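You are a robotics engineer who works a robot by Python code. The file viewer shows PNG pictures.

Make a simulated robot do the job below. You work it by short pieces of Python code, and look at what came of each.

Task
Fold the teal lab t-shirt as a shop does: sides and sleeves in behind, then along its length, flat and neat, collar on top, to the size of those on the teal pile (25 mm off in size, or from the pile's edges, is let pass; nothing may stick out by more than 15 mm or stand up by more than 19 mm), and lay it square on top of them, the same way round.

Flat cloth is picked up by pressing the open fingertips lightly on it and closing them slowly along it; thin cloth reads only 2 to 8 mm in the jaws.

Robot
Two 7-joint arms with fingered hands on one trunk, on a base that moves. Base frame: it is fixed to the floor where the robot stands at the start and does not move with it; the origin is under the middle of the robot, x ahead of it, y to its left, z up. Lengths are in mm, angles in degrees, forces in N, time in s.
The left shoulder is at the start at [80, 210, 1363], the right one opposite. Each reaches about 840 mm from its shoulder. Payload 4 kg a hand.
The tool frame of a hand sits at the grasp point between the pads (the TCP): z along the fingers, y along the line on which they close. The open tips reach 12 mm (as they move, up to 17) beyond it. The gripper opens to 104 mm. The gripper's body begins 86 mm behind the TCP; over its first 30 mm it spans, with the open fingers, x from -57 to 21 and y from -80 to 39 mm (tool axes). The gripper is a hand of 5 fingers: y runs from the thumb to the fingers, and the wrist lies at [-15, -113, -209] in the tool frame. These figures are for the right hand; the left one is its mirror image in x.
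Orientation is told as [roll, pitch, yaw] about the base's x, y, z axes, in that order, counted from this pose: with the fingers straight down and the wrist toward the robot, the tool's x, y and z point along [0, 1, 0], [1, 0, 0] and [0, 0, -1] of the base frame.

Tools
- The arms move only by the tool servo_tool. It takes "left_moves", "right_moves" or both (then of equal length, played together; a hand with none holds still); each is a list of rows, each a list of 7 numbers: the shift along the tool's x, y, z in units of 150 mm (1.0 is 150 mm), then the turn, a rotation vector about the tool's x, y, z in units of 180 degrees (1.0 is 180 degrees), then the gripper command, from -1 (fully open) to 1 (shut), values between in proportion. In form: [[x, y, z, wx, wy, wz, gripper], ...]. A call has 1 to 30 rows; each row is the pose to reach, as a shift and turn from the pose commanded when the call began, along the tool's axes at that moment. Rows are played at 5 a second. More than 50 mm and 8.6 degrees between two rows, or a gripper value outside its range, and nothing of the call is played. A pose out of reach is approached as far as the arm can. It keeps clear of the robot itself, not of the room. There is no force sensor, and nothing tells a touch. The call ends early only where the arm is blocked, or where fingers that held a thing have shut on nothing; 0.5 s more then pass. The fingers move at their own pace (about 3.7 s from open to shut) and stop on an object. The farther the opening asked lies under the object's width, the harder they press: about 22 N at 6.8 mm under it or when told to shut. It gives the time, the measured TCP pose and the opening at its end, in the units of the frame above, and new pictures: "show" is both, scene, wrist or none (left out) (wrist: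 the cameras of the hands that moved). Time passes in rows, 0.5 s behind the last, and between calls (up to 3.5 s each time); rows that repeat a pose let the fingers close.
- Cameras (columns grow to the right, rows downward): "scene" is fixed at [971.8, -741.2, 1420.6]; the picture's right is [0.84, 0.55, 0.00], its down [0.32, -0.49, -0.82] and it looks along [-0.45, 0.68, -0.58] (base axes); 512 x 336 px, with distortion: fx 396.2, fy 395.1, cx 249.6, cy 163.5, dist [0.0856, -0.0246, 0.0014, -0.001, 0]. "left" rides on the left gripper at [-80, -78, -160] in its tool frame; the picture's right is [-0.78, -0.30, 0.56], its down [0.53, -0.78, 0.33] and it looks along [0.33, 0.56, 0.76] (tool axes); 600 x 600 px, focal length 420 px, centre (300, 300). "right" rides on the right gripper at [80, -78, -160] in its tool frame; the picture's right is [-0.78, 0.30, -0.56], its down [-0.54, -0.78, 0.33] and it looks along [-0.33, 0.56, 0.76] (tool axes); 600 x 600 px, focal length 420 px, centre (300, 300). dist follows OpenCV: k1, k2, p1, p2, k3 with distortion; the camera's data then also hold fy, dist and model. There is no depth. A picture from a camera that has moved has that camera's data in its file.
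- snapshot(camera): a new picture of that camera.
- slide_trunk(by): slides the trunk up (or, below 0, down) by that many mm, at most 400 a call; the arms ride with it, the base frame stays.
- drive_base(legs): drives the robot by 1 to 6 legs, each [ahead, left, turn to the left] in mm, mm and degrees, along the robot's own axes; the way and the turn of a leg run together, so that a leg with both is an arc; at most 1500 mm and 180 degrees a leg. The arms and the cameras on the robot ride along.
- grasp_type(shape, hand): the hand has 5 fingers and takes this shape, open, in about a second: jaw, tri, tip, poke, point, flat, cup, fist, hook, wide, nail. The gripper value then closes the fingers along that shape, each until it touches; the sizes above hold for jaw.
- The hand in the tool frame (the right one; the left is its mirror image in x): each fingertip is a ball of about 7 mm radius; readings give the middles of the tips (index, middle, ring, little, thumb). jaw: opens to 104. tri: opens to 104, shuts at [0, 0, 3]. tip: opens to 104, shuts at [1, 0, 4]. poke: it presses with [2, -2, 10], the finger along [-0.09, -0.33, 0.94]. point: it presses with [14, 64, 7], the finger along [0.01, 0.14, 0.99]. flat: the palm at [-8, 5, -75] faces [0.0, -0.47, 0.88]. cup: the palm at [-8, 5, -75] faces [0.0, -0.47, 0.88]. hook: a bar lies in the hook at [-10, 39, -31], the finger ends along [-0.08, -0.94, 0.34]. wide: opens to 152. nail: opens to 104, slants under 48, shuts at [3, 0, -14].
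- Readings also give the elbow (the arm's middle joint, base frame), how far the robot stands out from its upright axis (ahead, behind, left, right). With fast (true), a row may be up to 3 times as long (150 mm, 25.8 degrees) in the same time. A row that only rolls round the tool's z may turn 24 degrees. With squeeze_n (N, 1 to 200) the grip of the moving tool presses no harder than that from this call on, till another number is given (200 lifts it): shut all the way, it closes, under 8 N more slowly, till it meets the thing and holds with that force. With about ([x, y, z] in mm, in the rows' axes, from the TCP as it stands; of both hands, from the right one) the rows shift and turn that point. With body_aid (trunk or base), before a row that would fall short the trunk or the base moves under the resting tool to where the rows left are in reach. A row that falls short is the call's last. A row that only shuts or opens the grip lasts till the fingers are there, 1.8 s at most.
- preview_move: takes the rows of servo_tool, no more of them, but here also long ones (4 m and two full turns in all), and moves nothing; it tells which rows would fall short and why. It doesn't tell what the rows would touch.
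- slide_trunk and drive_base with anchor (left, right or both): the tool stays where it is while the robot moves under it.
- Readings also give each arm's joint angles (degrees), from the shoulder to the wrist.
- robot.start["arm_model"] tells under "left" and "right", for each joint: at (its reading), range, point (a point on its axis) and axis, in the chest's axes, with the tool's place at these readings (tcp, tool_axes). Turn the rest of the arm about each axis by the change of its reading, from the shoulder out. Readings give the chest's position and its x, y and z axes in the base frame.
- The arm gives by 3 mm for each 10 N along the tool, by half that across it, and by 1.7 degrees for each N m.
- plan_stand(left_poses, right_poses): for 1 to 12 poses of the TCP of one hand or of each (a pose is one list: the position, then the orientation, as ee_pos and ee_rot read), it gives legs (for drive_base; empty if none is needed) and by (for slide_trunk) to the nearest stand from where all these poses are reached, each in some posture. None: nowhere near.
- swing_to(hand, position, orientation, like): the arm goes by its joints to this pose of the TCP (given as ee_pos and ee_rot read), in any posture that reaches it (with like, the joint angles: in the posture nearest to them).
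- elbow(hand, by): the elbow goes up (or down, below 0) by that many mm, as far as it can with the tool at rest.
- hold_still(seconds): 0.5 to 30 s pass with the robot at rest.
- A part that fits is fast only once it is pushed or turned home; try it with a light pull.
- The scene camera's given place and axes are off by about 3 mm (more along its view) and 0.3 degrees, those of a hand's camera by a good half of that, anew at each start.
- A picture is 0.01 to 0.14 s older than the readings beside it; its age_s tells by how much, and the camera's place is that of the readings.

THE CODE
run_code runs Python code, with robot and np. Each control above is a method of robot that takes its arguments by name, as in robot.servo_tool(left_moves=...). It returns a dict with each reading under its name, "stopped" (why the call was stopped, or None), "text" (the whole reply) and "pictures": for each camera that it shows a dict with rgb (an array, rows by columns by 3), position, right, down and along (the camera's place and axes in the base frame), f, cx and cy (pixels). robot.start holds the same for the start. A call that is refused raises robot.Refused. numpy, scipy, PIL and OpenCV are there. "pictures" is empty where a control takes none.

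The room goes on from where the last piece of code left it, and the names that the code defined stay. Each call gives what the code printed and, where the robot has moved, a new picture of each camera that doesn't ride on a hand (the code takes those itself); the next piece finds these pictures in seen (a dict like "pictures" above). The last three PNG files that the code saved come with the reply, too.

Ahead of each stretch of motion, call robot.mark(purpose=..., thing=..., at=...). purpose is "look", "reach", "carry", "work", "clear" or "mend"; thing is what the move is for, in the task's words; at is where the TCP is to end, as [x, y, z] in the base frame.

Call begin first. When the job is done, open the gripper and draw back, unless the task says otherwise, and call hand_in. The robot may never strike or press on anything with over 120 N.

Request:
begin()

```text
The code runs in /workdir/runs/start0.
clock: 0.0
left_ee_pos: [481.5, 28.3, 1123.1]
left_ee_rot: [-0.1, 0.0, 0.0]
left_gripper_width: 103.6
left_shape: jaw
left_fingertips: [[-6.1, 58.2, 2.9], [11.6, 58.9, 4.2], [27.6, 59.9, -0.4], [43.6, 57.6, -19.0], [-0.4, -58.7, 2.1]]
left_joint angles: [-38.4, 32.4, 10.5, 105.5, -22.3, -102.1, 16.2]
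left_elbow: [191.0, 118.0, 1099.0]
right_ee_pos: [371.6, -264.0, 1121.0]
right_ee_rot: [0.1, 0.1, 0.0]
right_gripper_width: 103.7
right_shape: jaw
right_fingertips: [[5.6, 57.9, 2.5], [-10.6, 59.4, 4.7], [-28.0, 59.4, 0.4], [-42.8, 56.8, -18.7], [1.0, -59.1, 2.7]]
right_joint angles: [86.3, 36.7, -75.4, 135.2, 36.1, -98.1, 19.2]
right_elbow: [72.0, -386.0, 1120.0]
trunk travel left (down, up): [-738.0, 102.0]
robot x, y, heading: [-2.5, -2.8, 0.0]
stands out: [560.0, 270.0, 300.0, 460.0]
chest position: [2.5, -1.4, 1363.0]
chest axes: [[1.0, 0.0, -0.0019], [0.0, 1.0, 0.001], [0.0019, -0.001, 1.0]]
at 0 s; pictures: scene
```

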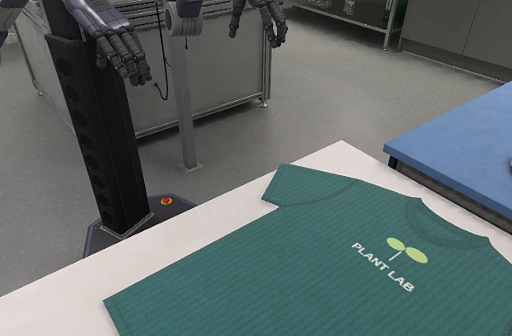

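```python
import numpy as np, json
from PIL import Image
print(robot.start.keys())
for k,v in robot.start.items():
    if k not in('pictures','text'): print(k,v)
P={}
for c in ['scene','left','right']:
    r=robot.snapshot(camera=c)
    p=r['pictures'][c]
    P[c]=p
    print(c,{k:v for k,v in p.items() if k!='rgb'})
    im=Image.fromarray(p['rgb'])
    if c=='scene': im=im.resize((1536,1008),Image.LANCZOS)
    im.save(f'{c}0.png')
```

```text
dict_keys(['stopped', 'text', 'clock', 'left_ee_pos', 'left_ee_rot', 'left_gripper_width', 'left_shape', 'left_fingertips', 'left_joint angles', 'left_elbow', 'right_ee_pos', 'right_ee_rot', 'right_gripper_width', 'right_shape', 'right_fingertips', 'right_joint angles', 'right_elbow', 'trunk travel left (down, up)', 'robot x, y, heading', 'stands out', 'chest position', 'chest axes', 'pictures', 'arm_model'])
stopped None
clock 0.0
left_ee_pos [481.5, 28.3, 1123.1]
left_ee_rot [-0.1, 0.0, 0.0]
left_gripper_width 103.6
left_shape jaw
left_fingertips [[-6.1, 58.2, 2.9], [11.6, 58.9, 4.2], [27.6, 59.9, -0.4], [43.6, 57.6, -19.0], [-0.4, -58.7, 2.1]]
left_joint angles [-38.4, 32.4, 10.5, 105.5, -22.3, -102.1, 16.2]
left_elbow [191.0, 118.0, 1099.0]
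right_ee_pos [371.6, -264.0, 1121.0]
right_ee_rot [0.1, 0.1, 0.0]
right_gripper_width 103.7
right_shape jaw
right_fingertips [[5.6, 57.9, 2.5], [-10.6, 59.4, 4.7], [-28.0, 59.4, 0.4], [-42.8, 56.8, -18.7], [1.0, -59.1, 2.7]]
right_joint angles [86.3, 36.7, -75.4, 135.2, 36.1, -98.1, 19.2]
right_elbow [72.0, -386.0, 1120.0]
trunk travel left (down, up) [-738.0, 102.0]
robot x, y, heading [-2.5, -2.8, 0.0]
stands out [560.0, 270.0, 300.0, 460.0]
chest position [2.5, -1.4, 1363.0]
chest axes [[1.0, 0.0, -0.0019], [0.0, 1.0, 0.001], [0.0019, -0.001, 1.0]]
arm_model {'left': {'at': [-38.4, 32.42, 10.49, 105.54, -22.35, -102.07, 16.17], 'range': [[-107.0, 107.0], [-66.0, 124.0], [-147.0, 147.0], [2.0, 147.0], [-164.0, 164.0], [-115.0, 115.0], [-172.0, 172.0]], 'point': [[77.3, 211.5, 70.0], [77.5, 211.4, 0.0], [115.4, 181.3, -75.8], [188.8, 118.7, -263.4], [236.2, 101.3, -179.4], [363.1, 46.4, -29.4], [405.4, 46.2, -85.1]], 'axis': [[-0.0019, 0.001, 1.0], [-0.6211, -0.7837, -0.0003], [-0.4218, 0.3339, 0.843], [-0.4904, -0.866, 0.0976], [-0.6217, 0.2691, -0.7356], [-0.2214, -0.9612, -0.1646], [-0.6047, 0.0029, 0.7964]], 'slides': [False, False, False, False, False, False, False], 'tcp': [477.3, 30.6, -238.1], 'tool_axes': [[-0.0004, 1.0, -0.0039], [1.0, 0.0004, 0.0037], [0.0037, -0.0039, -1.0]]}, 'right': {'at': [86.27, 36.69, -75.42, 135.24, 36.09, -98.11, 19.21], 'range': [[-107.0, 107.0], [-66.0, 124.0], [-147.0, 147.0], [2.0, 147.0], [-164.0, 164.0], [-115.0, 115.0], [-172.0, 172.0]], 'point': [[77.3, -208.5, 70.5], [77.5, -208.6, 0.5], [81.1, -262.3, -71.7], [70.0, -384.9, -243.0], [118.9, -343.2, -168.9], [253.7, -276.6, -31.0], [295.9, -276.6, -86.8]], 'axis': [[0.0019, -0.001, -1.0], [-0.9979, -0.065, -0.0018], [0.0403, -0.597, -0.8012], [-0.2018, -0.7902, 0.5787], [0.6604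, 0.3265, 0.6762], [0.263, -0.944, 0.199], [0.6031, -0.0001, -0.7977]], 'slides': [False, False, False, False, False, False, False], 'tcp': [367.5, -261.7, -240.0], 'tool_axes': [[-0.0007, 1.0, -0.0006], [1.0, 0.0007, 0.0016], [0.0016, -0.0006, -1.0]]}}
scene {'position': array([ 971.8, -741.2, 1420.6]), 'right': array([0.8374, 0.5467, 0.    ]), 'down': array([ 0.3167, -0.4851, -0.8151]), 'along': array([-0.4456,  0.6826, -0.5793]), 'f': 396.2, 'cx': 249.6, 'cy': 163.5, 'fy': 395.1, 'dist': array([ 0.0856, -0.0246,  0.0014, -0.001 ,  0.    ]), 'model': 'radial', 'age_s': 0.021}
left {'position': array([ 403.2,  -52. , 1282.1]), 'right': array([-0.2954, -0.7786, -0.5537]), 'down': array([-0.7779,  0.5325, -0.3337]), 'along': array([ 0.5547,  0.3321, -0.7629]), 'f': 419.5, 'cx': 300.0, 'cy': 300.0, 'age_s': 0.016}
right {'position': array([ 294.5, -183.9, 1281.4]), 'right': array([ 0.2988, -0.7755,  0.556 ]), 'down': array([-0.777 , -0.536 , -0.3301]), 'along': array([ 0.5541, -0.3334, -0.7628]), 'f': 419.5, 'cx': 300.0, 'cy': 300.0, 'age_s': 0.022}
at 0 s; pictures: scene0.png, left0.png, right0.png
```

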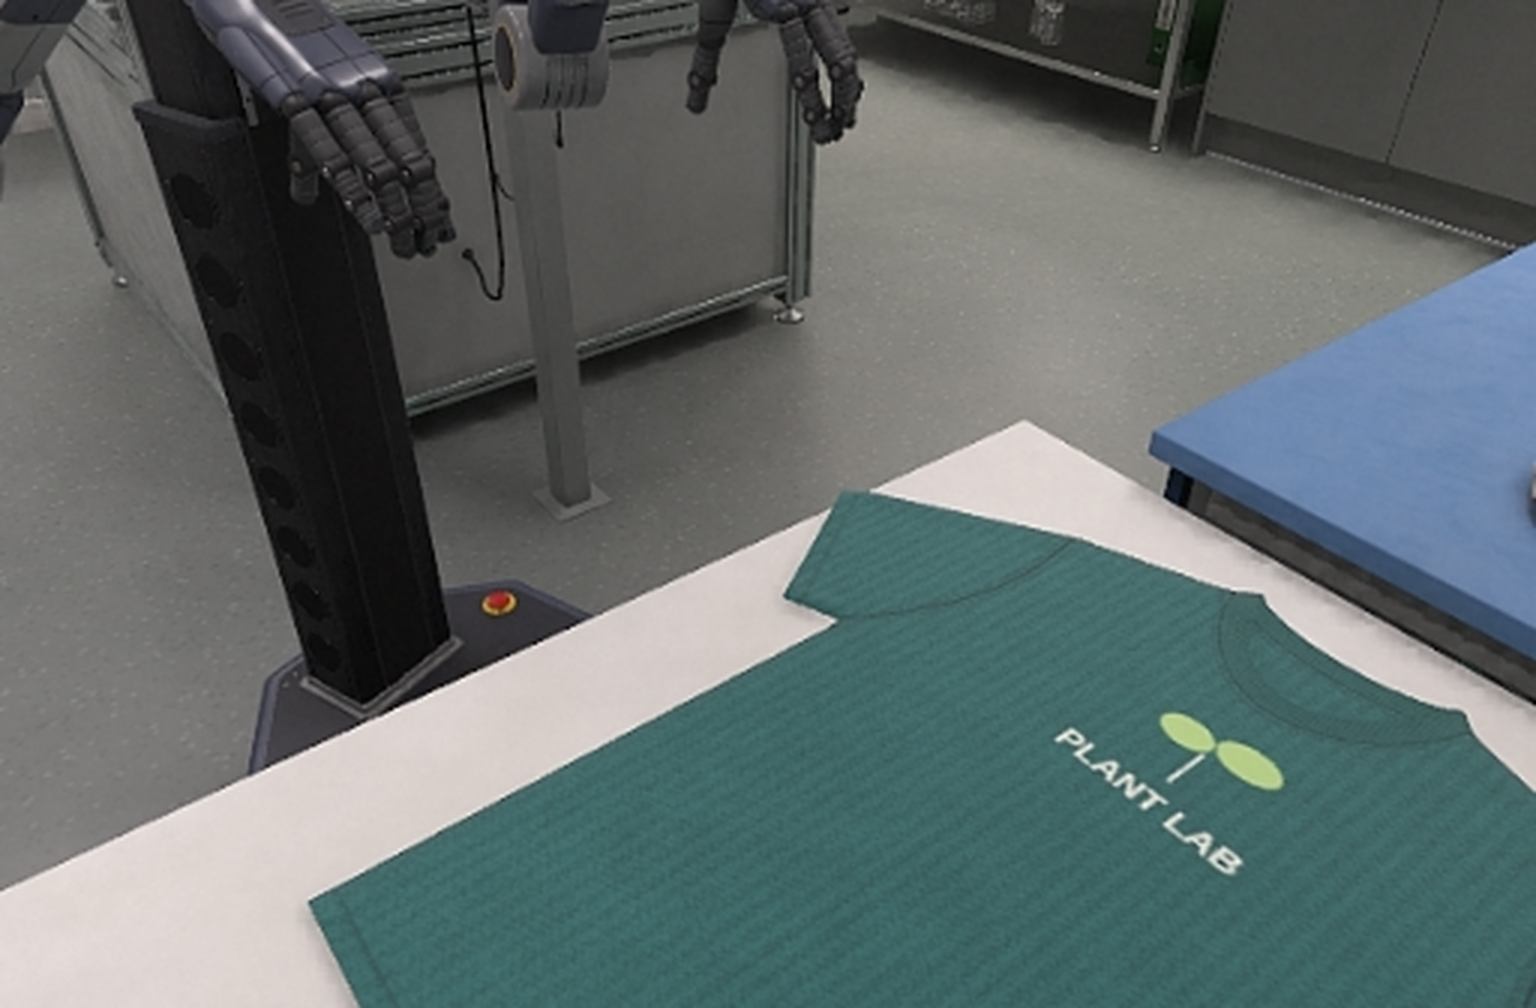

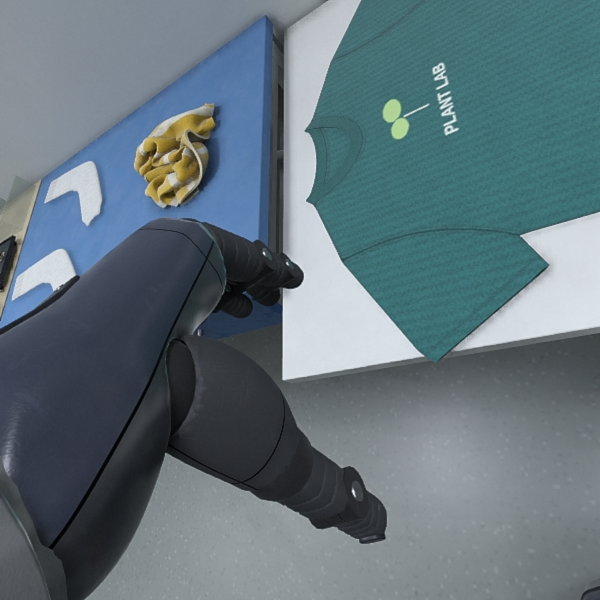

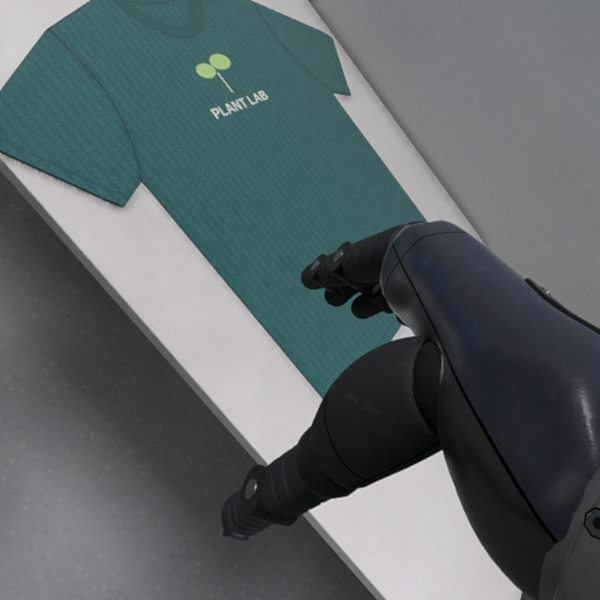

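```python
import cv2
from scipy.spatial.transform import Rotation as Rot
def ray(p,u,v):
    fx=p['f'];fy=p.get('fy',fx)
    if 'dist' in p:
        K=np.array([[fx,0,p['cx']],[0,fy,p['cy']],[0,0,1.]])
        x,y=cv2.undistortPoints(np.array([[[u,v]]],float),K,np.array(p['dist']))[0,0]
    else: x=(u-p['cx'])/fx;y=(v-p['cy'])/fy
    d=x*np.array(p['right'])+y*np.array(p['down'])+np.array(p['along'])
    return np.array(p['position'],float),d/np.linalg.norm(d)
def onz(p,u,v,z):
    o,d=ray(p,u,v);return o+d*(z-o[2])/d[2]
def tri(obs):
    A=np.zeros((3,3));b=np.zeros(3);rs=[]
    for p,u,v in obs:
        o,d=ray(p,u,v);M=np.eye(3)-np.outer(d,d);A+=M;b+=M@o;rs.append((o,M))
    X=np.linalg.solve(A,b)
    return X,[round(float(np.linalg.norm(M@(X-o))),1) for o,M in rs]
def proj(p,X):
    X=np.asarray(X,float)-np.array(p['position'])
    z=X@np.array(p['along']);x=X@np.array(p['right'])/z;y=X@np.array(p['down'])/z
    if 'dist' in p:
        k1,k2,p1,p2,k3=p['dist'];r2=x*x+y*y;r2c=np.minimum(r2,1.5);s=1+k1*r2c+k2*r2c**2+k3*r2c**3
        x,y=x*s+2*p1*x*y+p2*(r2+2*x*x),y*s+p1*(r2+2*y*y)+2*p2*x*y
    u=x*p['f']+p['cx'];v=y*p.get('fy',p['f'])+p['cy']
    u=np.where(z>0,u,-1e4)
    return u,v
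def ortho(p,z,xr=(300,1300),yr=(-1100,500),s=1.0,grid=100):
    # picture: up = +x, left = +y
    xs=np.arange(xr[1],xr[0],-1/s);ys=np.arange(yr[1],yr[0],-1/s)
    Y,X=np.meshgrid(ys,xs);W=np.stack([X,Y,np.full_like(X,z)],-1)
    u,v=proj(p,W)
    im=cv2.remap(p['rgb'],u.astype('f4'),v.astype('f4'),cv2.INTER_CUBIC)
    im=np.ascontiguousarray(im)
    if grid:
        ov=im.copy()
        for x in range(int(np.ceil(xr[0]/grid))*grid,int(xr[1])+1,grid):
            r=int(round((xr[1]-x)*s));cv2.line(ov,(0,r),(im.shape[1],r),(255,255,0),1);cv2.putText(im,str(x),(2,r-2),0,0.4,(255,0,0),1);cv2.putText(ov,str(x),(2,r-2),0,0.4,(255,0,0),1)
        for y in range(int(np.ceil(yr[0]/grid))*grid,int(yr[1])+1,grid):
            c=int(round((yr[1]-y)*s));cv2.line(ov,(c,0),(c,im.shape[0]),(255,255,0),1);cv2.putText(im,str(y),(c+2,12),0,0.4,(255,0,0),1);cv2.putText(ov,str(y),(c+2,12),0,0.4,(255,0,0),1)
        im=cv2.addWeighted(im,0.7,ov,0.3,0)
    return im
S,L,Rr=P['scene'],P['left'],P['right']
def s3(u,v): return (S,(u+.5)/3-.5,(v+.5)/3-.5)
print(tri([s3(785,596),(L,549,265),(Rr,124,207)]))
print(tri([s3(836,621),(L,520,235),(Rr,141,182)]))
print(tri([s3(843,491),(L,436,361)]))
print(tri([s3(1026,421),(L,283,379)]))
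print(tri([s3(1187,732),(L,400,128),(Rr,206,71)]))
print(tri([s3(1251,765),(L,392,110),(Rr,220,62)]))
print(tri([s3(1075,539),(L,342,260),(Rr,51,27)]))
```

```text
(array([ 601.87851846, -127.69345852,  809.95033539]), [2.2, 2.3, 0.5])
(array([ 649.75859249, -125.79789215,  807.00198884]), [0.6, 1.5, 1.8])
(array([569.5143994 ,  24.02184865, 808.87056698]), [1.4, 1.4])
(array([656.51696117, 227.56212543, 803.43520918]), [3.4, 3.4])
(array([906.32499812, -95.42429065, 807.69814963]), [1.4, 1.6, 1.1])
(array([ 949.19974806, -101.86735948,  807.299547  ]), [2.1, 1.9, 1.5])
(array([766.2956073 ,  70.89212951, 809.10434567]), [0.4, 2.2, 2.0])
at 0 s; pictures: none, as the robot has not moved
```

```python
for c in P: Image.fromarray(ortho(P[c],807,xr=(200,1500),yr=(-1200,500),s=0.8)).save(f'o_{c}.png')
```

```text
at 0 s; pictures: o_scene.png, o_left.png, o_right.png
```

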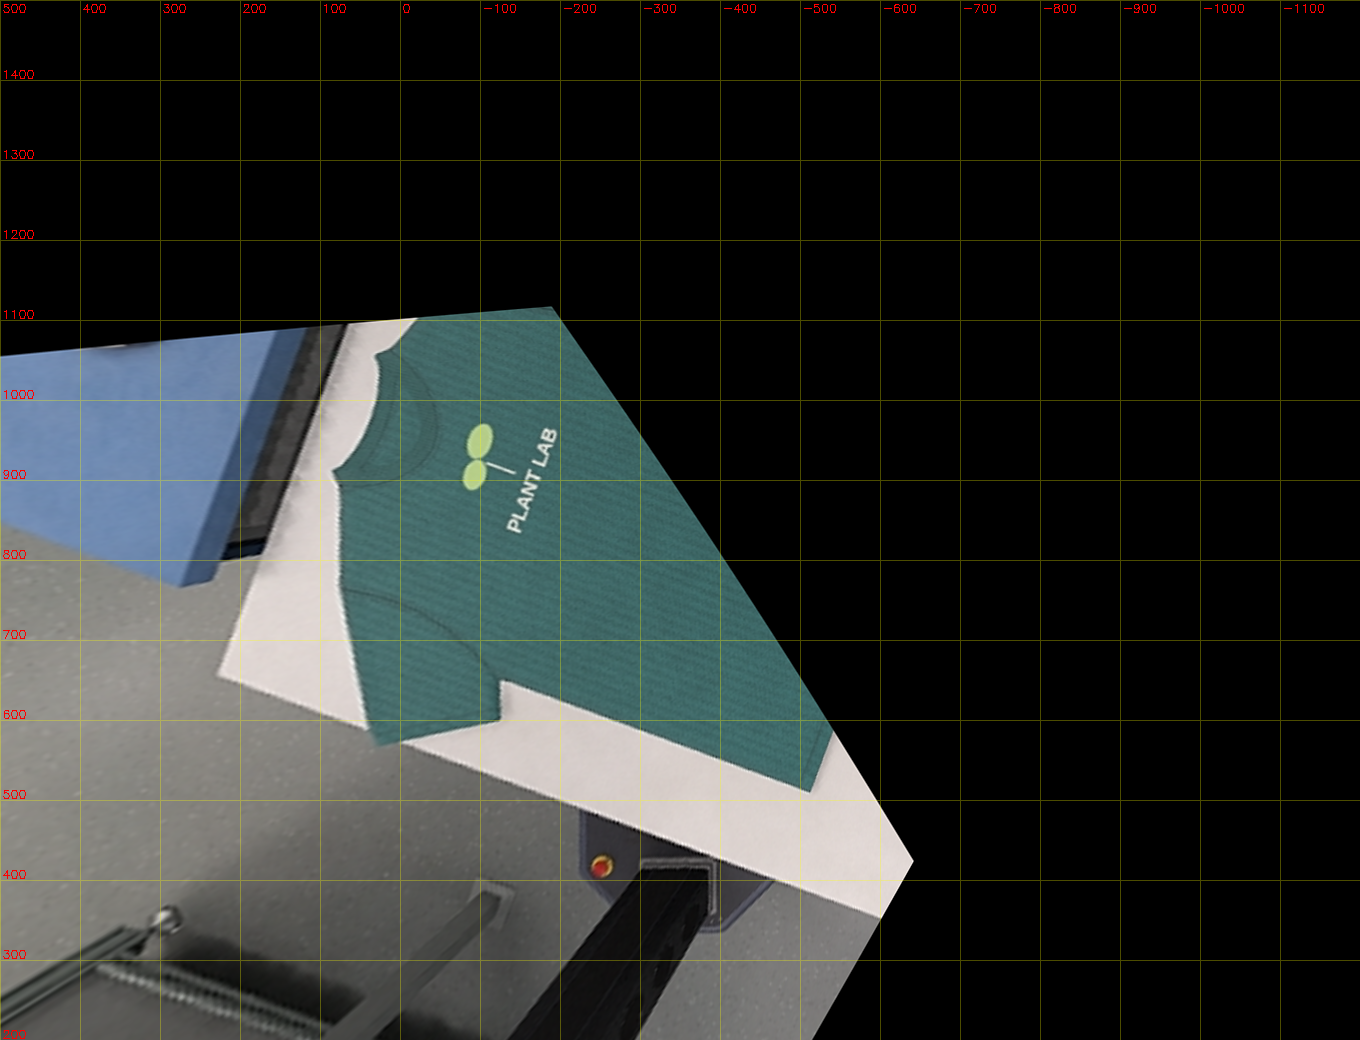

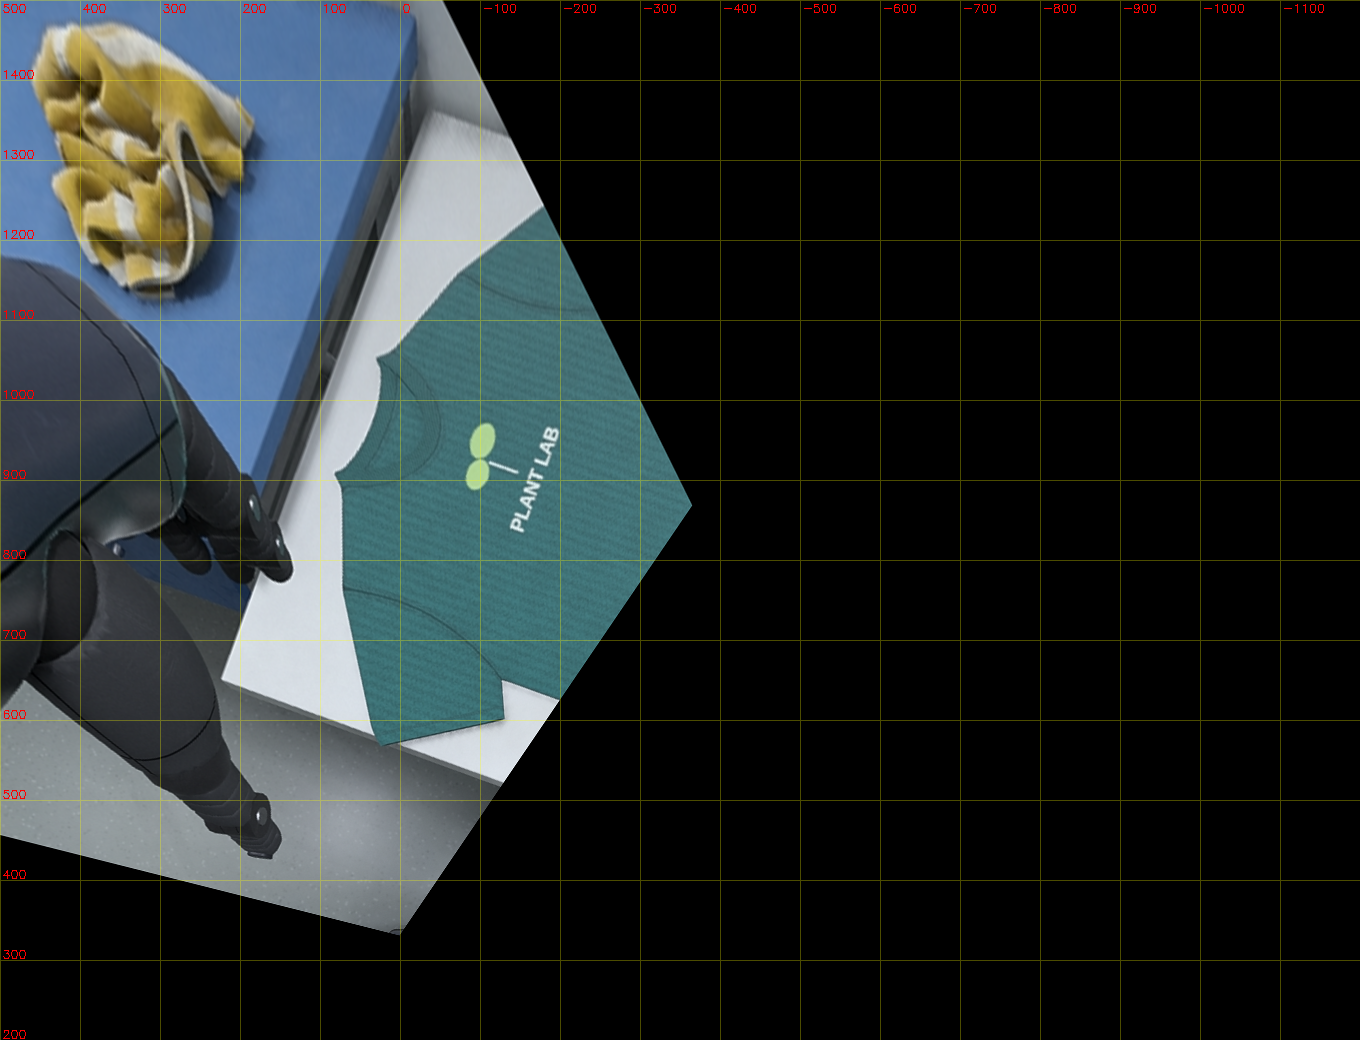

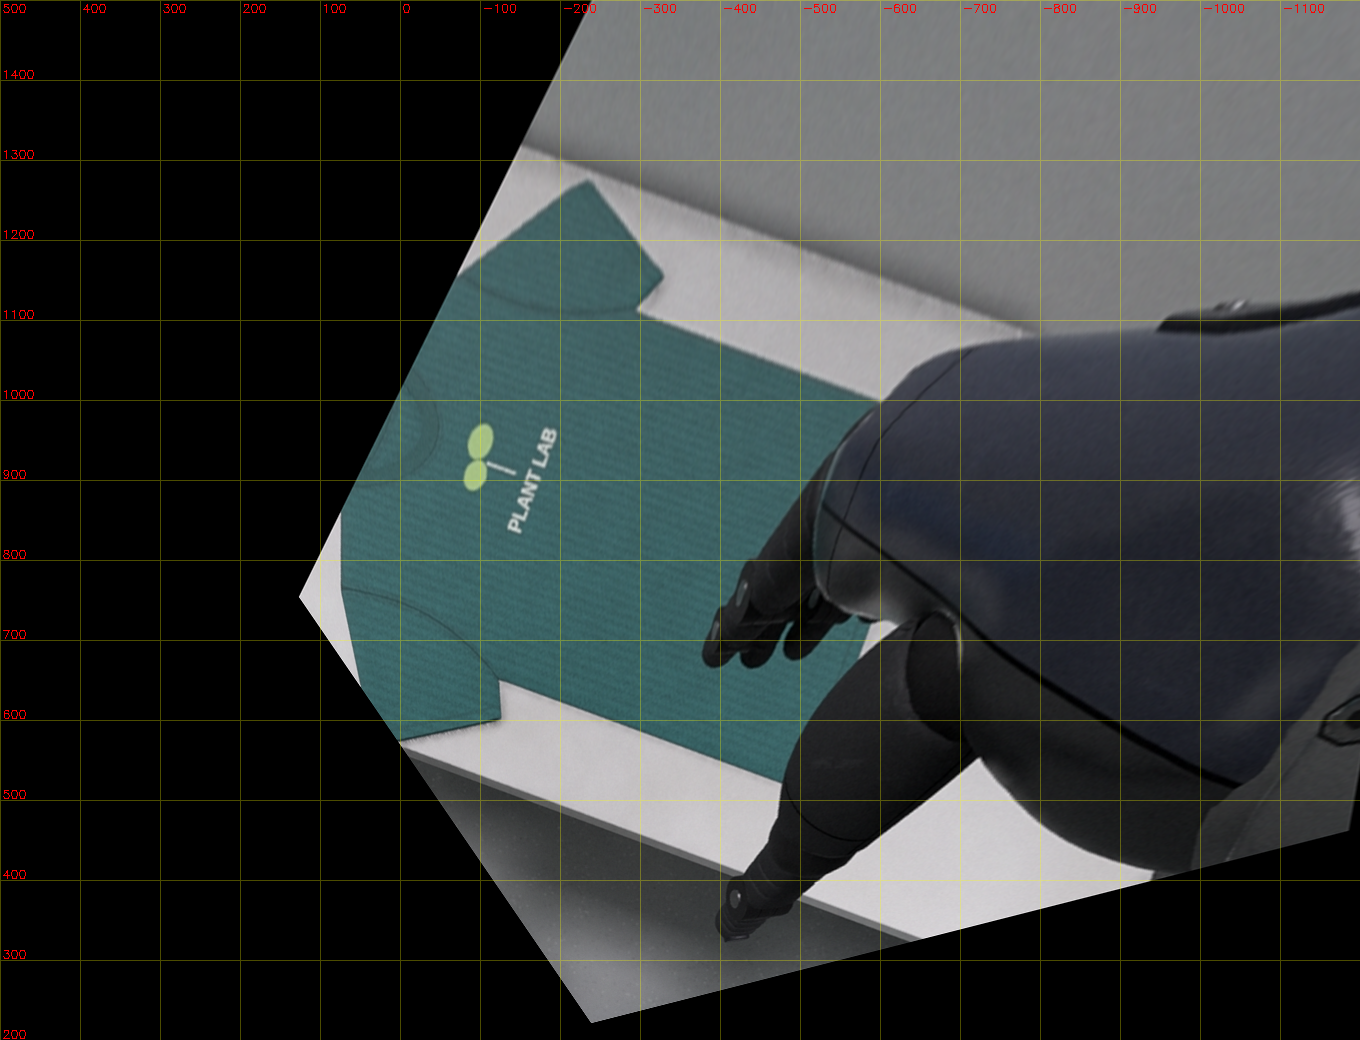

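```python
TH=np.radians(-20.0)
RT=Rot.from_euler('z',TH).as_matrix()   # table frame -> base
def toT(X): return np.asarray(X,float)@RT
def toB(X): return np.asarray(X,float)@RT.T
def camT(p):
    q=dict(p)
    for k in('position','right','down','along'): q[k]=toT(p[k])
    return q
for c in P: Image.fromarray(ortho(camT(P[c]),807,xr=(450,1350),yr=(-450,550),s=1.3,grid=50)).save(f'o_{c}.png')
# blue table corner
print('blue', toT(tri([s3(1153,433),(L,200,330)])[0]))
for z in (870,900,930): print(z,toT(onz(S,*s3(1153,433)[1:],z)),toT(onz(S,*s3(1535,625)[1:],z)),toT(onz(L,266,15,z)),toT(onz(L,260,200,z)))
```

```text
blue [623.77701362 551.72861594 819.50548958]
870 [683.64099866 427.38435785 870.        ] [987.71684191 430.87723918 870.        ] [1259.70423454  433.00144967  870.        ] [806.05631017 432.36667994 870.        ]
900 [709.96088354 384.25816716 900.        ] [997.46884576 387.5607353  900.        ] [1196.87712056  407.96168184  900.        ] [776.25379636 407.37312198 900.        ]
930 [736.28076841 341.13197647 930.        ] [1007.2208496   344.24423143  930.        ] [1134.05000658  382.921914    930.        ] [746.45128255 382.37956403 930.        ]
at 0 s; pictures: o_scene.png, o_left.png, o_right.png
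```

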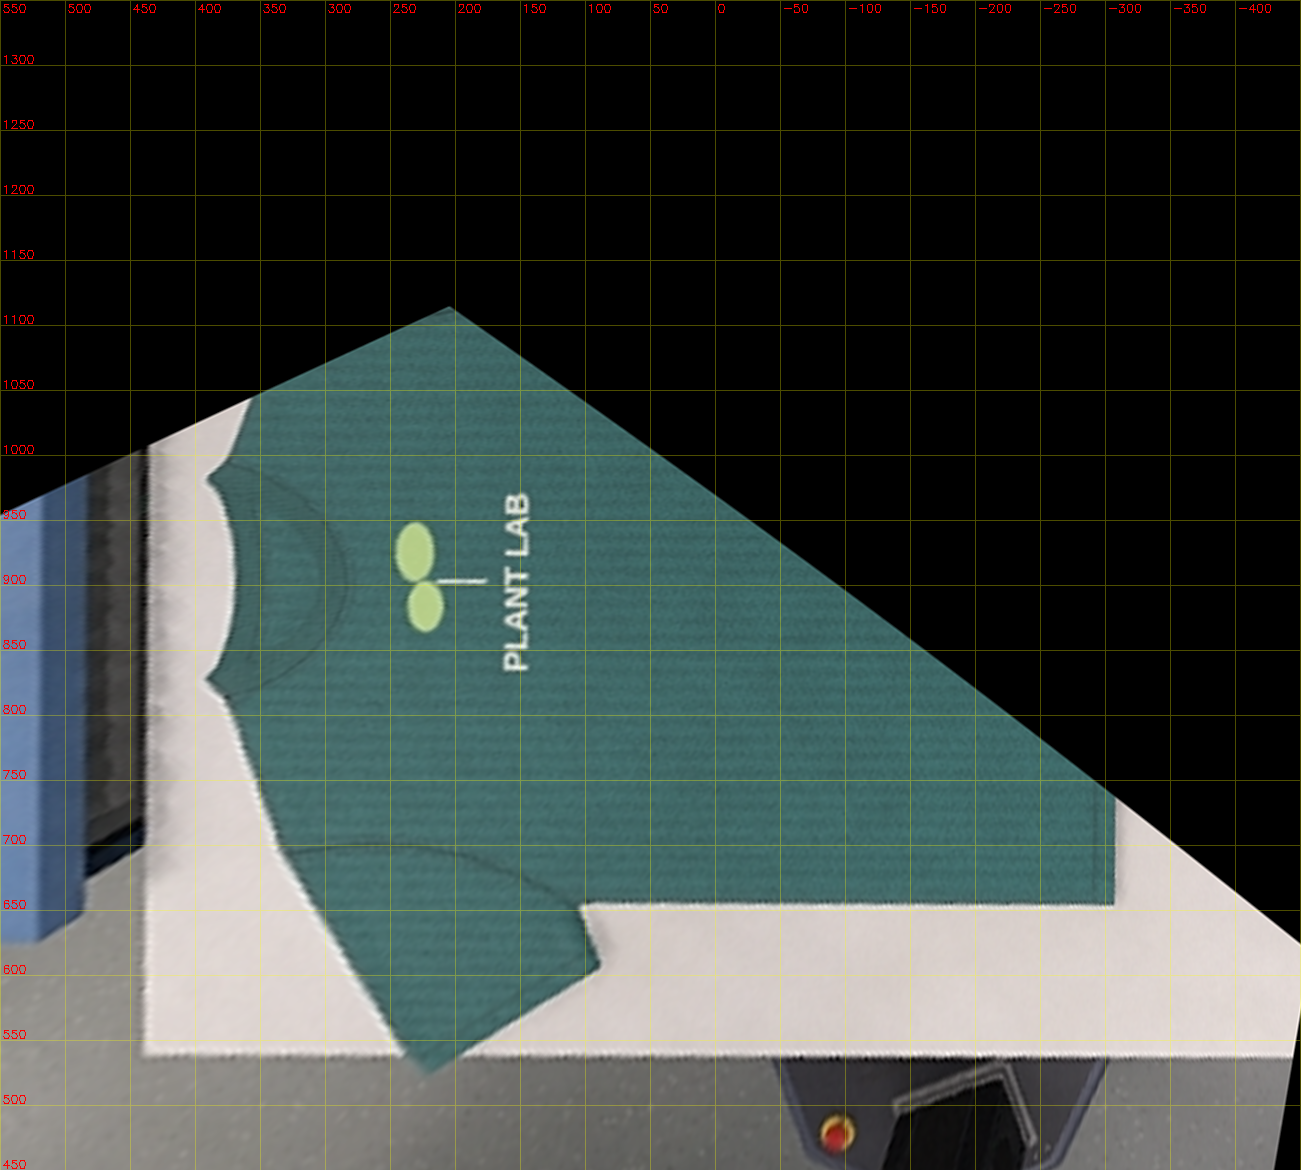

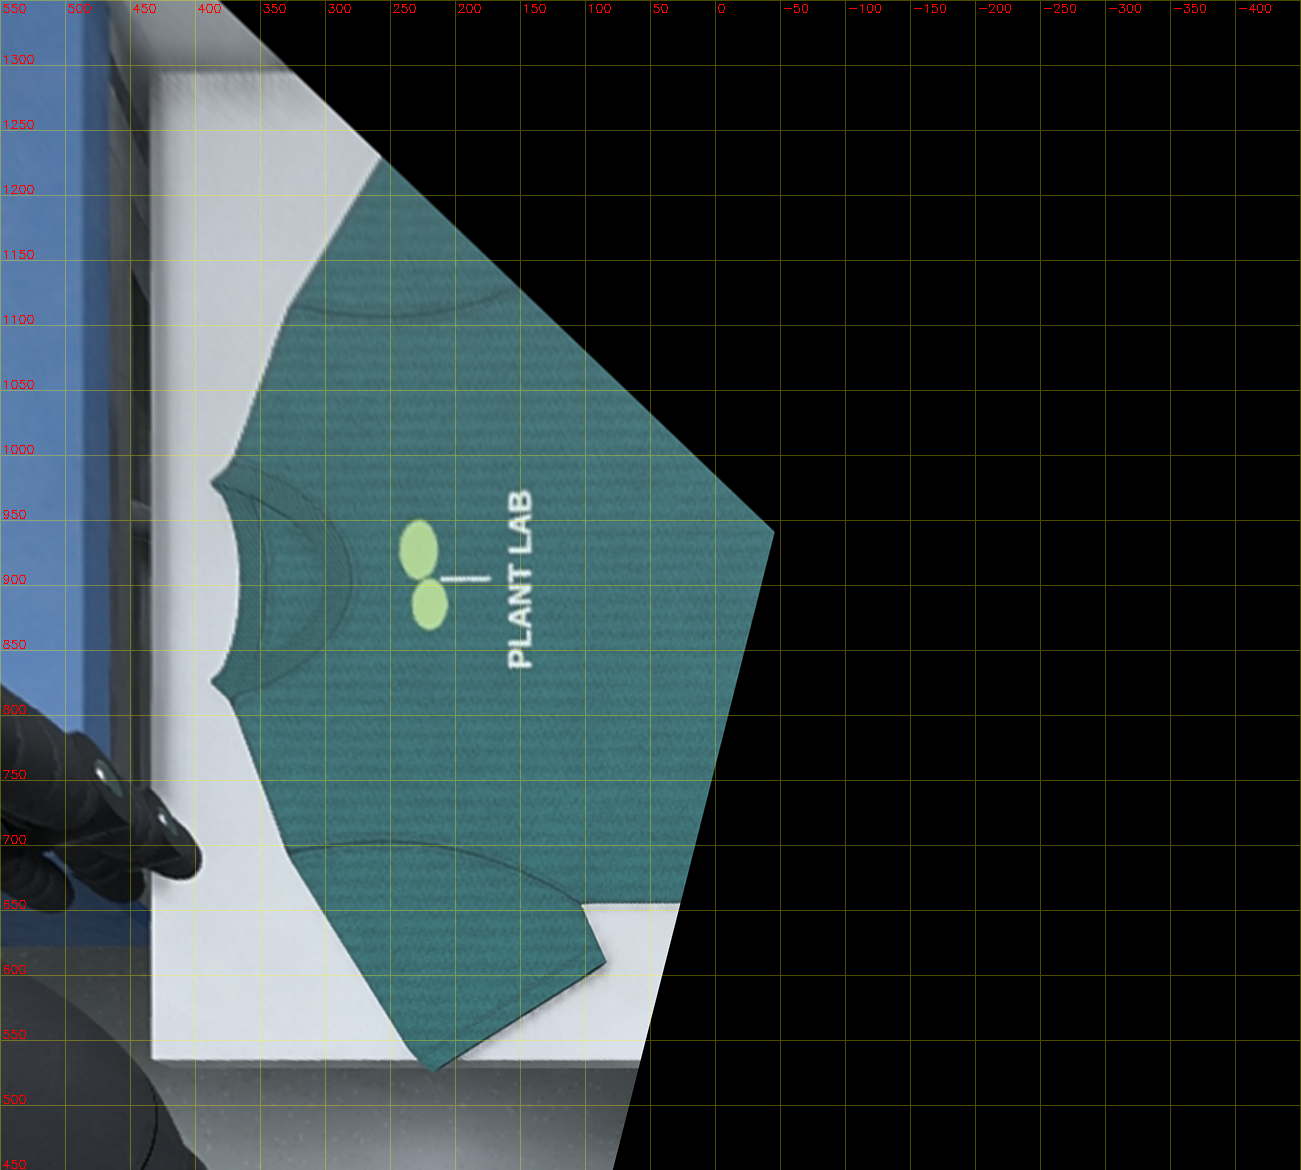

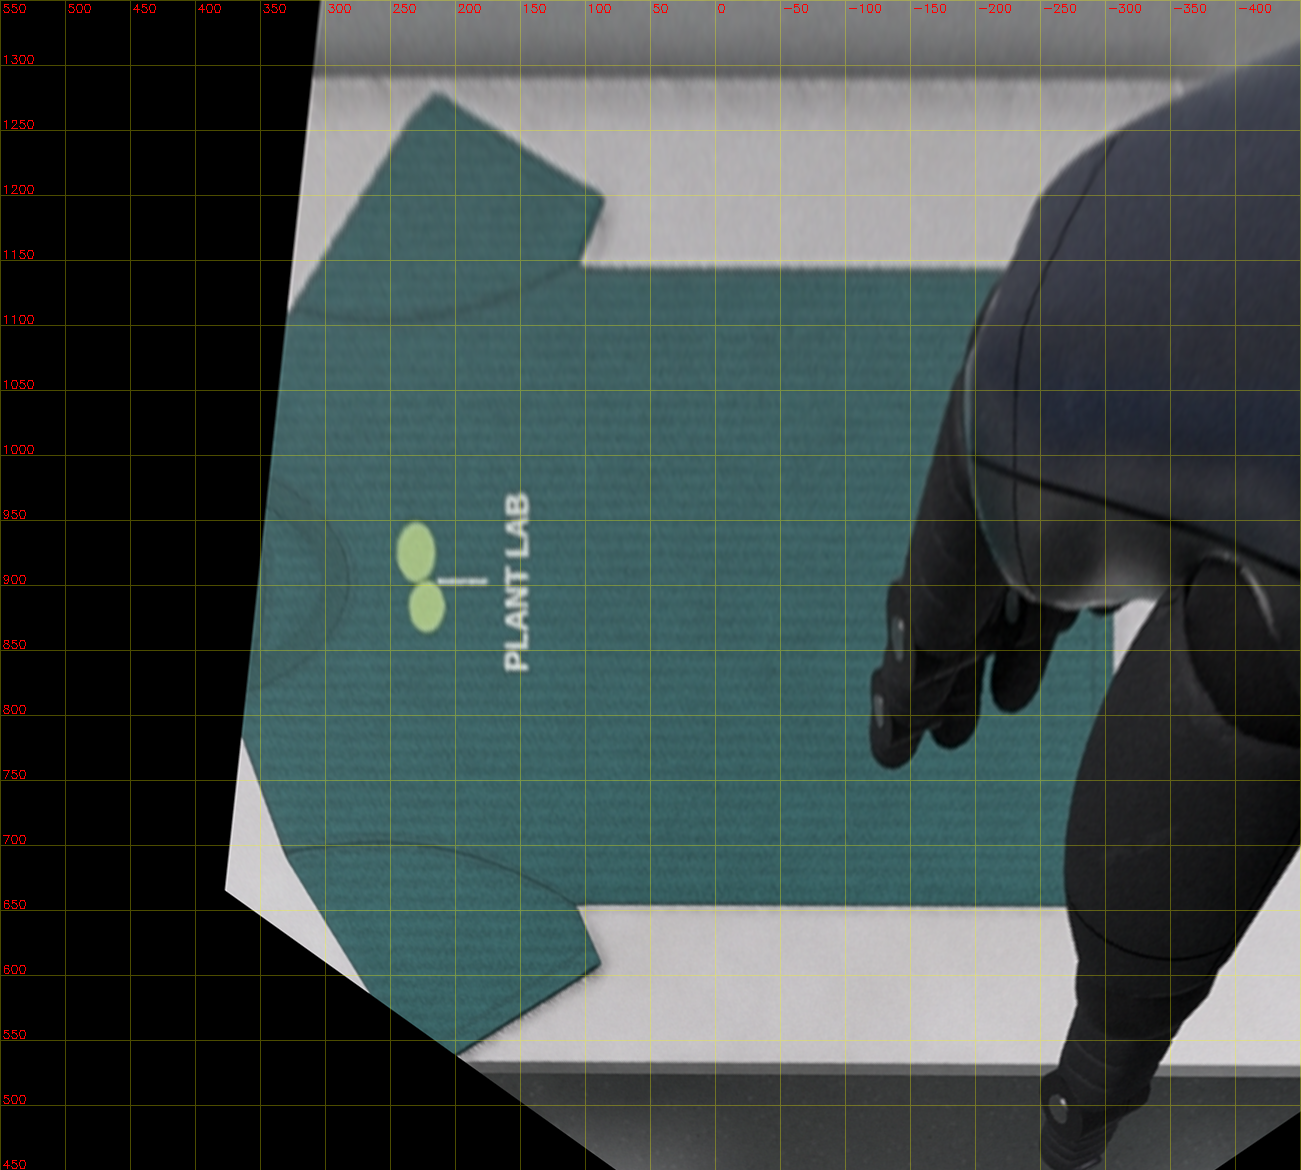

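```python
from scipy.optimize import least_squares
R0=np.array([[0,1,0],[1,0,0],[0,0,-1.]]).T
def RM(rpy): return Rot.from_euler('xyz',rpy,degrees=True).as_matrix()@R0
def RPY(R): return Rot.from_matrix(R@R0.T).as_euler('xyz',degrees=True)
AM=robot.start['arm_model']
def fk(h,q,pts=False):
    m=AM[h];R=np.eye(3);t=np.zeros(3);Ps=[]
    for i in range(7):
        p=np.array(m['point'][i]);a=np.array(m['axis'][i]);a=a/np.linalg.norm(a)
        Ps.append(R@p+t)
        Ri=Rot.from_rotvec(a*np.radians(q[i]-m['at'][i])).as_matrix()
        t=R@(p-Ri@p)+t;R=R@Ri
    X=R@np.array(m['tcp'])+t;Rt=R@np.array(m['tool_axes']).T
    return (X,Rt,Ps) if pts else (X,Rt)
def ik(h,X,R,q0=None,w=0.02):
    m=AM[h];rg=np.array(m['range']);q0=np.array(m['at'] if q0 is None else q0,float)
    q0=np.clip(q0,rg[:,0]+3.1,rg[:,1]-3.1)
    def f(q):
        x,r=fk(h,q)
        return np.r_[x-X,Rot.from_matrix(r@R.T).as_rotvec()*300,(q-q0)*w]
    s=least_squares(f,q0,bounds=(rg[:,0]+3,rg[:,1]-3),max_nfev=60)
    return s.x,np.linalg.norm(s.fun[:6])
def chk(h,XT,rpy,base,zc,q0=None):
    # base=(x',y',heading') in table frame
    Rb=Rot.from_euler('z',base[2],degrees=True).as_matrix()
    o=np.array([base[0],base[1],zc])
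    q,e=ik(h,Rb.T@(np.array(XT,float)-o),Rb.T@RM(rpy),q0)
    el=Rb@fk(h,q,True)[2][3]+o
    return q,e,el
np.set_printoptions(precision=1,suppress=True,linewidth=160)
for bx in (260,320):
  for zc in (1363,1280,1200):
    print('base',bx,zc)
    for h,y in(('left',345),('right',-290)):
        q=None
        for x,z,pit in [(770,810,0),(770,1100,-20),(720,1340,-45),(950,1080,-30),(700,815,-35)]:
            q,e,el=chk(h,(x,y,z),(0,pit,0),(bx,30,0),zc,q)
            print(' ',h,x,z,pit,'err %.1f'%e,q,el)
print(RM((0,-30,0))[:,2])
```

```text
base 260 1363
  left 770 810 0 err 0.0 [ -2.7  13.5  30.9  65.2  14.6 -45.  -36.9] [ 390.7  228.4 1067.4]
  left 770 1100 -20 err 0.0 [ -2.4  15.   31.2 112.6  19.1 -75.  -27.8] [ 398.6  228.3 1069. ]
  left 720 1340 -45 err 0.0 [  8.6  41.2  30.8 133.6  27.6 -99.9 -22.1] [ 522.   258.7 1126.3]
  left 950 1080 -30 err 0.0 [  0.2  34.5  25.4  74.   18.8 -45.9 -35.4] [ 493.1  233.  1106. ]
  left 700 815 -35 err 0.0 [  27.9   -9.8    7.8   66.   107.9  -36.1 -122.9] [ 276.9  205.7 1070.8]
  right 770 810 0 err 0.0 [ 70.2  28.3 -82.1  64.5  29.3 -34.4   0.8] [ 366.7 -317.2 1098.2]
  right 770 1100 -20 err 0.0 [ 85.7  34.5 -76.4 111.9  31.5 -58.9   6.6] [ 331.1 -346.  1113.8]
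  right 720 1340 -45 err 0.0 [ 86.4  52.9 -51.4 132.6  48.9 -63.8  19.6] [ 336.9 -411.2 1172.9]
  right 950 1080 -30 err 0.0 [ 51.5  46.6 -62.4  73.4  27.4 -31.2  14.1] [ 455.6 -355.4 1150.9]
  right 700 815 -35 err 0.0 [  83.5  -11.   -30.8   65.3   90.2  -46.6 -120. ] [ 319.4 -106.1 1072.2]
base 260 1280
  left 770 810 0 err 0.0 [ -5.7  13.5  32.4  81.4  10.7 -60.1 -30.8] [390.2 225.2 984.5]
  left 770 1100 -20 err 0.0 [ -1.   30.7  30.9 116.5  12.4 -93.1 -27. ] [ 476.   228.5 1013.5]
  left 720 1340 -45 err 0.0 [  19.    62.3   17.2  126.8   25.6 -112.   -10.4] [ 582.3  319.4 1123.9]
  left 950 1080 -30 err 0.0 [  9.1  40.2  10.8  80.2  15.7 -56.6 -22.3] [ 514.9  265.9 1038.5]
  left 700 815 -35 err 0.0 [ 29.8 -15.8   6.   87.3  86.3 -34.2 -96.3] [251.5 189.3 996.7]
  right 770 810 0 err 0.0 [ 75.3  30.4 -81.3  80.7  28.1 -49.5   3.3] [ 356.7 -328.1 1020.3]
  right 770 1100 -20 err 0.0 [ 76.4  48.1 -64.3 115.8  39.6 -70.7  15.5] [ 371.4 -394.4 1073.9]
  right 720 1340 -45 err 0.0 [ 77.   70.7 -35.4 126.   58.2 -74.9  26.8] [ 389.1 -452.  1166.3]
  right 950 1080 -30 err 0.0 [ 50.7  54.1 -58.2  79.6  31.5 -42.8  15.5] [ 474.8 -372.8 1096.5]
  right 700 815 -35 err 0.0 [ 68.7 -16.2 -19.4  86.6  76.9 -45.7 -98.5] [294.9 -86.5 997.4]
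base 260 1200
  left 770 810 0 err 0.0 [ -5.4  17.8  32.1  92.6   7.4 -74.8 -28.1] [412.3 223.5 909.4]
  left 770 1100 -20 err 0.0 [   2.    47.8   26.9  115.5    5.8 -108.   -26. ] [548.5 239.4 985.9]
  left 720 1340 -45 err 0.0 [  33.5   79.     3.1  115.9   36.2 -112.     6.2] [ 580.4  401.  1123.4]
  left 950 1080 -30 err 0.0 [ 23.3  50.  -11.   82.   20.1 -64.6  -7.4] [535.9 330.7 992.6]
  left 700 815 -35 err 0.0 [ 33.6 -17.7   3.6 104.   66.5 -39.  -72.8] [247.  179.3 920.2]
  right 770 810 0 err 0.0 [ 74.1  35.7 -76.9  92.   30.9 -62.6   7.1] [ 366.2 -348.9  954.4]
  right 770 1100 -20 err 0.0 [ 69.6  61.9 -52.8 114.8  49.4 -80.6  21.2] [ 413.3 -427.  1048.8]
  right 720 1340 -45 err 0.0 [ 70.2  85.3 -25.  115.2  63.9 -83.3  28.1] [ 430.3 -461.5 1158.4]
  right 950 1080 -30 err 0.0 [ 48.5  63.1 -53.   81.4  36.7 -52.6  16.2] [ 499.3 -385.7 1054.4]
  right 700 815 -35 err 0.0 [ 58.8 -17.3 -13.5 103.3  64.5 -47.  -77.6] [278.1 -88.8 919.7]
base 320 1363
  left 770 810 0 err 0.0 [-10.6   1.7  36.5  76.5  20.2 -45.7 -36.3] [ 388.7  230.8 1062.7]
  left 770 1100 -20 err 0.0 [ -6.7   4.6  39.6 123.1  25.8 -77.  -28.3] [ 405.4  227.5 1062.8]
  left 720 1340 -45 err 0.0 [  18.1   42.    34.   141.9   39.7 -112.   -17.8] [ 580.6  289.1 1129.4]
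  left 950 1080 -30 err 0.0 [  0.9  23.9  23.9  88.5  21.9 -50.5 -32.8] [ 503.1  234.7 1081.6]
  left 700 815 -35 err 0.0 [  40.3  -17.     7.1   70.7  102.1  -46.3 -123.1] [ 318.1  170.3 1081.9]
  right 770 810 0 err 0.0 [  96.1   24.6 -101.4   75.8   27.2  -35.5   -2.9] [ 364.9 -304.3 1092.3]
  right 770 1100 -20 err 0.0 [ 104.    54.6 -101.   122.2   33.   -46.7   25.4] [ 319.  -413.4 1192.7]
  right 720 1340 -45 err 0.0 [104.   54.1 -52.4 140.8  63.2 -62.   17.7] [ 325.4 -403.7 1177.5]
  right 950 1080 -30 err 0.0 [ 64.6  39.5 -68.7  87.9  25.6 -35.5  12.5] [ 460.6 -354.2 1127.7]
  right 700 815 -35 err 0.0 [  90.3  -17.6  -19.4   70.    80.6  -61.4 -122.2] [ 391.9  -70.  1083.1]
base 320 1280
  left 770 810 0 err 0.0 [-11.2   1.5  36.7  92.4  16.3 -60.7 -29.6] [388.  230.9 979.7]
  left 770 1100 -20 err 0.0 [ -0.5  24.6  35.8 127.6  18.1 -99.8 -27.9] [ 508.   228.6 1000.8]
  left 720 1340 -45 err 0.0 [  46.4   63.3    4.2  133.9   51.7 -112.    11. ] [ 577.5  427.8 1127.6]
  left 950 1080 -30 err 0.0 [ 31.   31.9 -16.5  94.7  22.1 -59.1 -10.4] [ 517.   319.4 1015.4]
  left 700 815 -35 err 0.0 [  56.4  -23.5   -1.7   91.9   82.9  -51.2 -103.5] [ 321.2  126.7 1012.9]
  right 770 810 0 err 0.0 [100.7  22.8 -96.5  91.8  25.8 -52.3  -5.1] [ 356.5 -291.6 1004.8]
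  right 770 1100 -20 err 0.0 [ 90.8  45.4 -70.3 126.8  43.5 -72.6  13.8] [ 376.1 -387.5 1065.2]
  right 720 1340 -45 err 0.0 [ 91.   72.5 -31.4 133.   72.5 -74.2  28.3] [ 382.4 -459.5 1174.1]
  right 950 1080 -30 err 0.0 [ 62.1  49.2 -64.   94.1  30.3 -47.2  17.1] [ 485.6 -382.8 1078.1]
  right 700 815 -35 err 0.0 [  78.1  -23.4  -12.6   91.2   75.5  -60.4 -105. ] [ 365.4  -45.6 1012.7]
base 320 1200
  left 770 810 0 err 0.0 [ -9.1   6.7  36.5 104.1  12.9 -76.6 -27.7] [415.  226.4 900.3]
  left 770 1100 -20 err 0.0 [  31.7   41.    -0.4  126.4   28.2 -112.    -6.9] [552.3 336.8 960.6]
  left 720 1340 -45 err 0.0 [  52.2   83.    -0.6  121.7   57.6 -112.    21.2] [ 578.2  475.  1143.7]
  left 950 1080 -30 err 0.0 [ 39.7  46.1 -28.6  96.6  26.6 -68.2   2. ] [548.7 378.8 979.5]
  left 700 815 -35 err 0.0 [ 55.8 -26.5  -1.5 109.   72.3 -53.8 -86. ] [312.3 116.3 940.3]
  right 770 810 0 err 0.0 [ 94.1  29.1 -88.9 103.4  28.9 -65.3   1.7] [ 367.5 -322.7  938.3]
  right 770 1100 -20 err 0.0 [ 81.3  61.8 -54.6 125.6  56.2 -82.2  23.1] [ 420.7 -437.3 1048.9]
  right 720 1340 -45 err 0.0 [ 82.4  87.3 -19.9 121.   77.  -83.8  31.1] [ 430.1 -475.8 1168. ]
  right 950 1080 -30 err 0.0 [ 59.1  60.3 -58.2  96.   37.2 -56.8  20.4] [ 514.6 -406.6 1043.2]
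  right 700 815 -35 err 0.0 [ 69.2 -25.7  -8.6 108.2  69.5 -60.3 -87.9] [342.8 -41.7 938.4]
[ 0.5  0.  -0.9]
at 0 s; pictures: none, as the robot has not moved
```

```python
from scipy.spatial.transform import Slerp
cmd={};grip={'left':-1.0,'right':-1.0};LAST={}
def meas(r,h): return toT(r[h+'_ee_pos']),RT.T@RM(r[h+'_ee_rot'])
def sync(r,hs=('left','right')):
    for h in hs: cmd[h]=meas(r,h)
def rep(r):
    LAST['r']=r
    print('t',r['clock'],'stopped',r['stopped'],'base',toT(list(r['robot x, y, heading'][:2])+[0])[:2],r['robot x, y, heading'][2]+20,'chest z',r['chest position'][2])
    for h in('left','right'):
        X,R=meas(r,h)
        print(' ',h,X,RPY(R),'w',r[h+'_gripper_width'],'dcmd',(X-cmd[h][0]) if h in cmd else None,'q',r[h+'_joint angles'],'elb',toT(r[h+'_elbow']))
def rows(h,poses):
    X0,Ra=cmd[h];out=[]
    for X,R,g in poses:
        out.append([float(v) for v in np.r_[Ra.T@(np.array(X,float)-X0)/150,Rot.from_matrix(Ra.T@R).as_rotvec()/np.pi,g]])
    return out
def go(left=None,right=None,show=None,preview=False,**kw):
    a={}
    if left is not None:a['left_moves']=rows('left',left)
    if right is not None:a['right_moves']=rows('right',right)
    if preview:
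        r=robot.preview_move(**a);print(r['text']);return r
    if show:a['show']=show
    r=robot.servo_tool(**a,**kw)
    for h,p in(('left',left),('right',right)):
        if p is not None:
            cmd[h]=(np.array(p[-1][0],float),p[-1][1]);grip[h]=p[-1][2]
    rep(r)
    if r['stopped']: print(r['text'])
    return r
def line(h,X,rpy,n,g=None,start=None,ease=True):
    X0,Ra,g0=(cmd[h][0],cmd[h][1],grip[h]) if start is None else start
    R=RM(rpy) if np.ndim(rpy)==1 else rpy
    sl=Slerp([0,1],Rot.from_matrix([Ra,R]));out=[]
    g=g0 if g is None else g
    for i in range(1,n+1):
        t=i/n;s=(0.5*t+0.5*(3*t*t-2*t**3)) if ease else t
        out.append((X0+(np.array(X,float)-X0)*s,sl(min(s,1)).as_matrix(),g0+(g-g0)*t))
    return out
def leg_to(r,xT,yT,hT):
    x,y,hd=r['robot x, y, heading'];tg=toB([xT,yT,0])[:2];dth=hT-20-hd
    d=Rot.from_euler('z',-(hd+dth/2),degrees=True).as_matrix()[:2,:2]@(tg-np.array([x,y]))
    d=d/np.sinc(np.radians(dth)/2/np.pi)
    return [float(d[0]),float(d[1]),float(dth)]
lg=leg_to(robot.start,235,30,0);print(lg)
robot.mark(purpose='reach',thing='teal lab t-shirt',at=[float(v) for v in toB([716,58,1123])])
r=robot.drive_base(legs=[lg]);sync(r);rep(r);print(r['stands out'])
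PICS={}
def snap(tag,cams=('left','right'),save=True):
    for c in cams:
        p=camT(robot.snapshot(camera=c)['pictures'][c]);PICS[tag+c[0]]=p
        if save: Image.fromarray(p['rgb']).save(f'{tag}{c[0]}.png')
snap('a')
```

```text
[239.830829397382, -8.11263180491783, -20.0]
t 2.6 stopped None base [232.5  35.6] 0.6000000000000014 chest z 1363.0
  left [ 716.2   65.2 1122.9] [-0.1  0.1  0.4] w 103.6 dcmd [0. 0. 0.] q [-38.4, 32.4, 10.5, 105.6, -22.4, -102.2, 16.2] elb [ 424.5  152.4 1099. ]
  right [ 608.4 -228.3 1120.9] [0.1 0.2 0.4] w 103.7 dcmd [0. 0. 0.] q [86.2, 36.7, -75.3, 135.2, 36.3, -98.2, 19.2] elb [ 308.9 -351.6 1120. ]
[560.0, 270.0, 300.0, 460.0]
at 3 s; pictures: scene, al.png, ar.png
```

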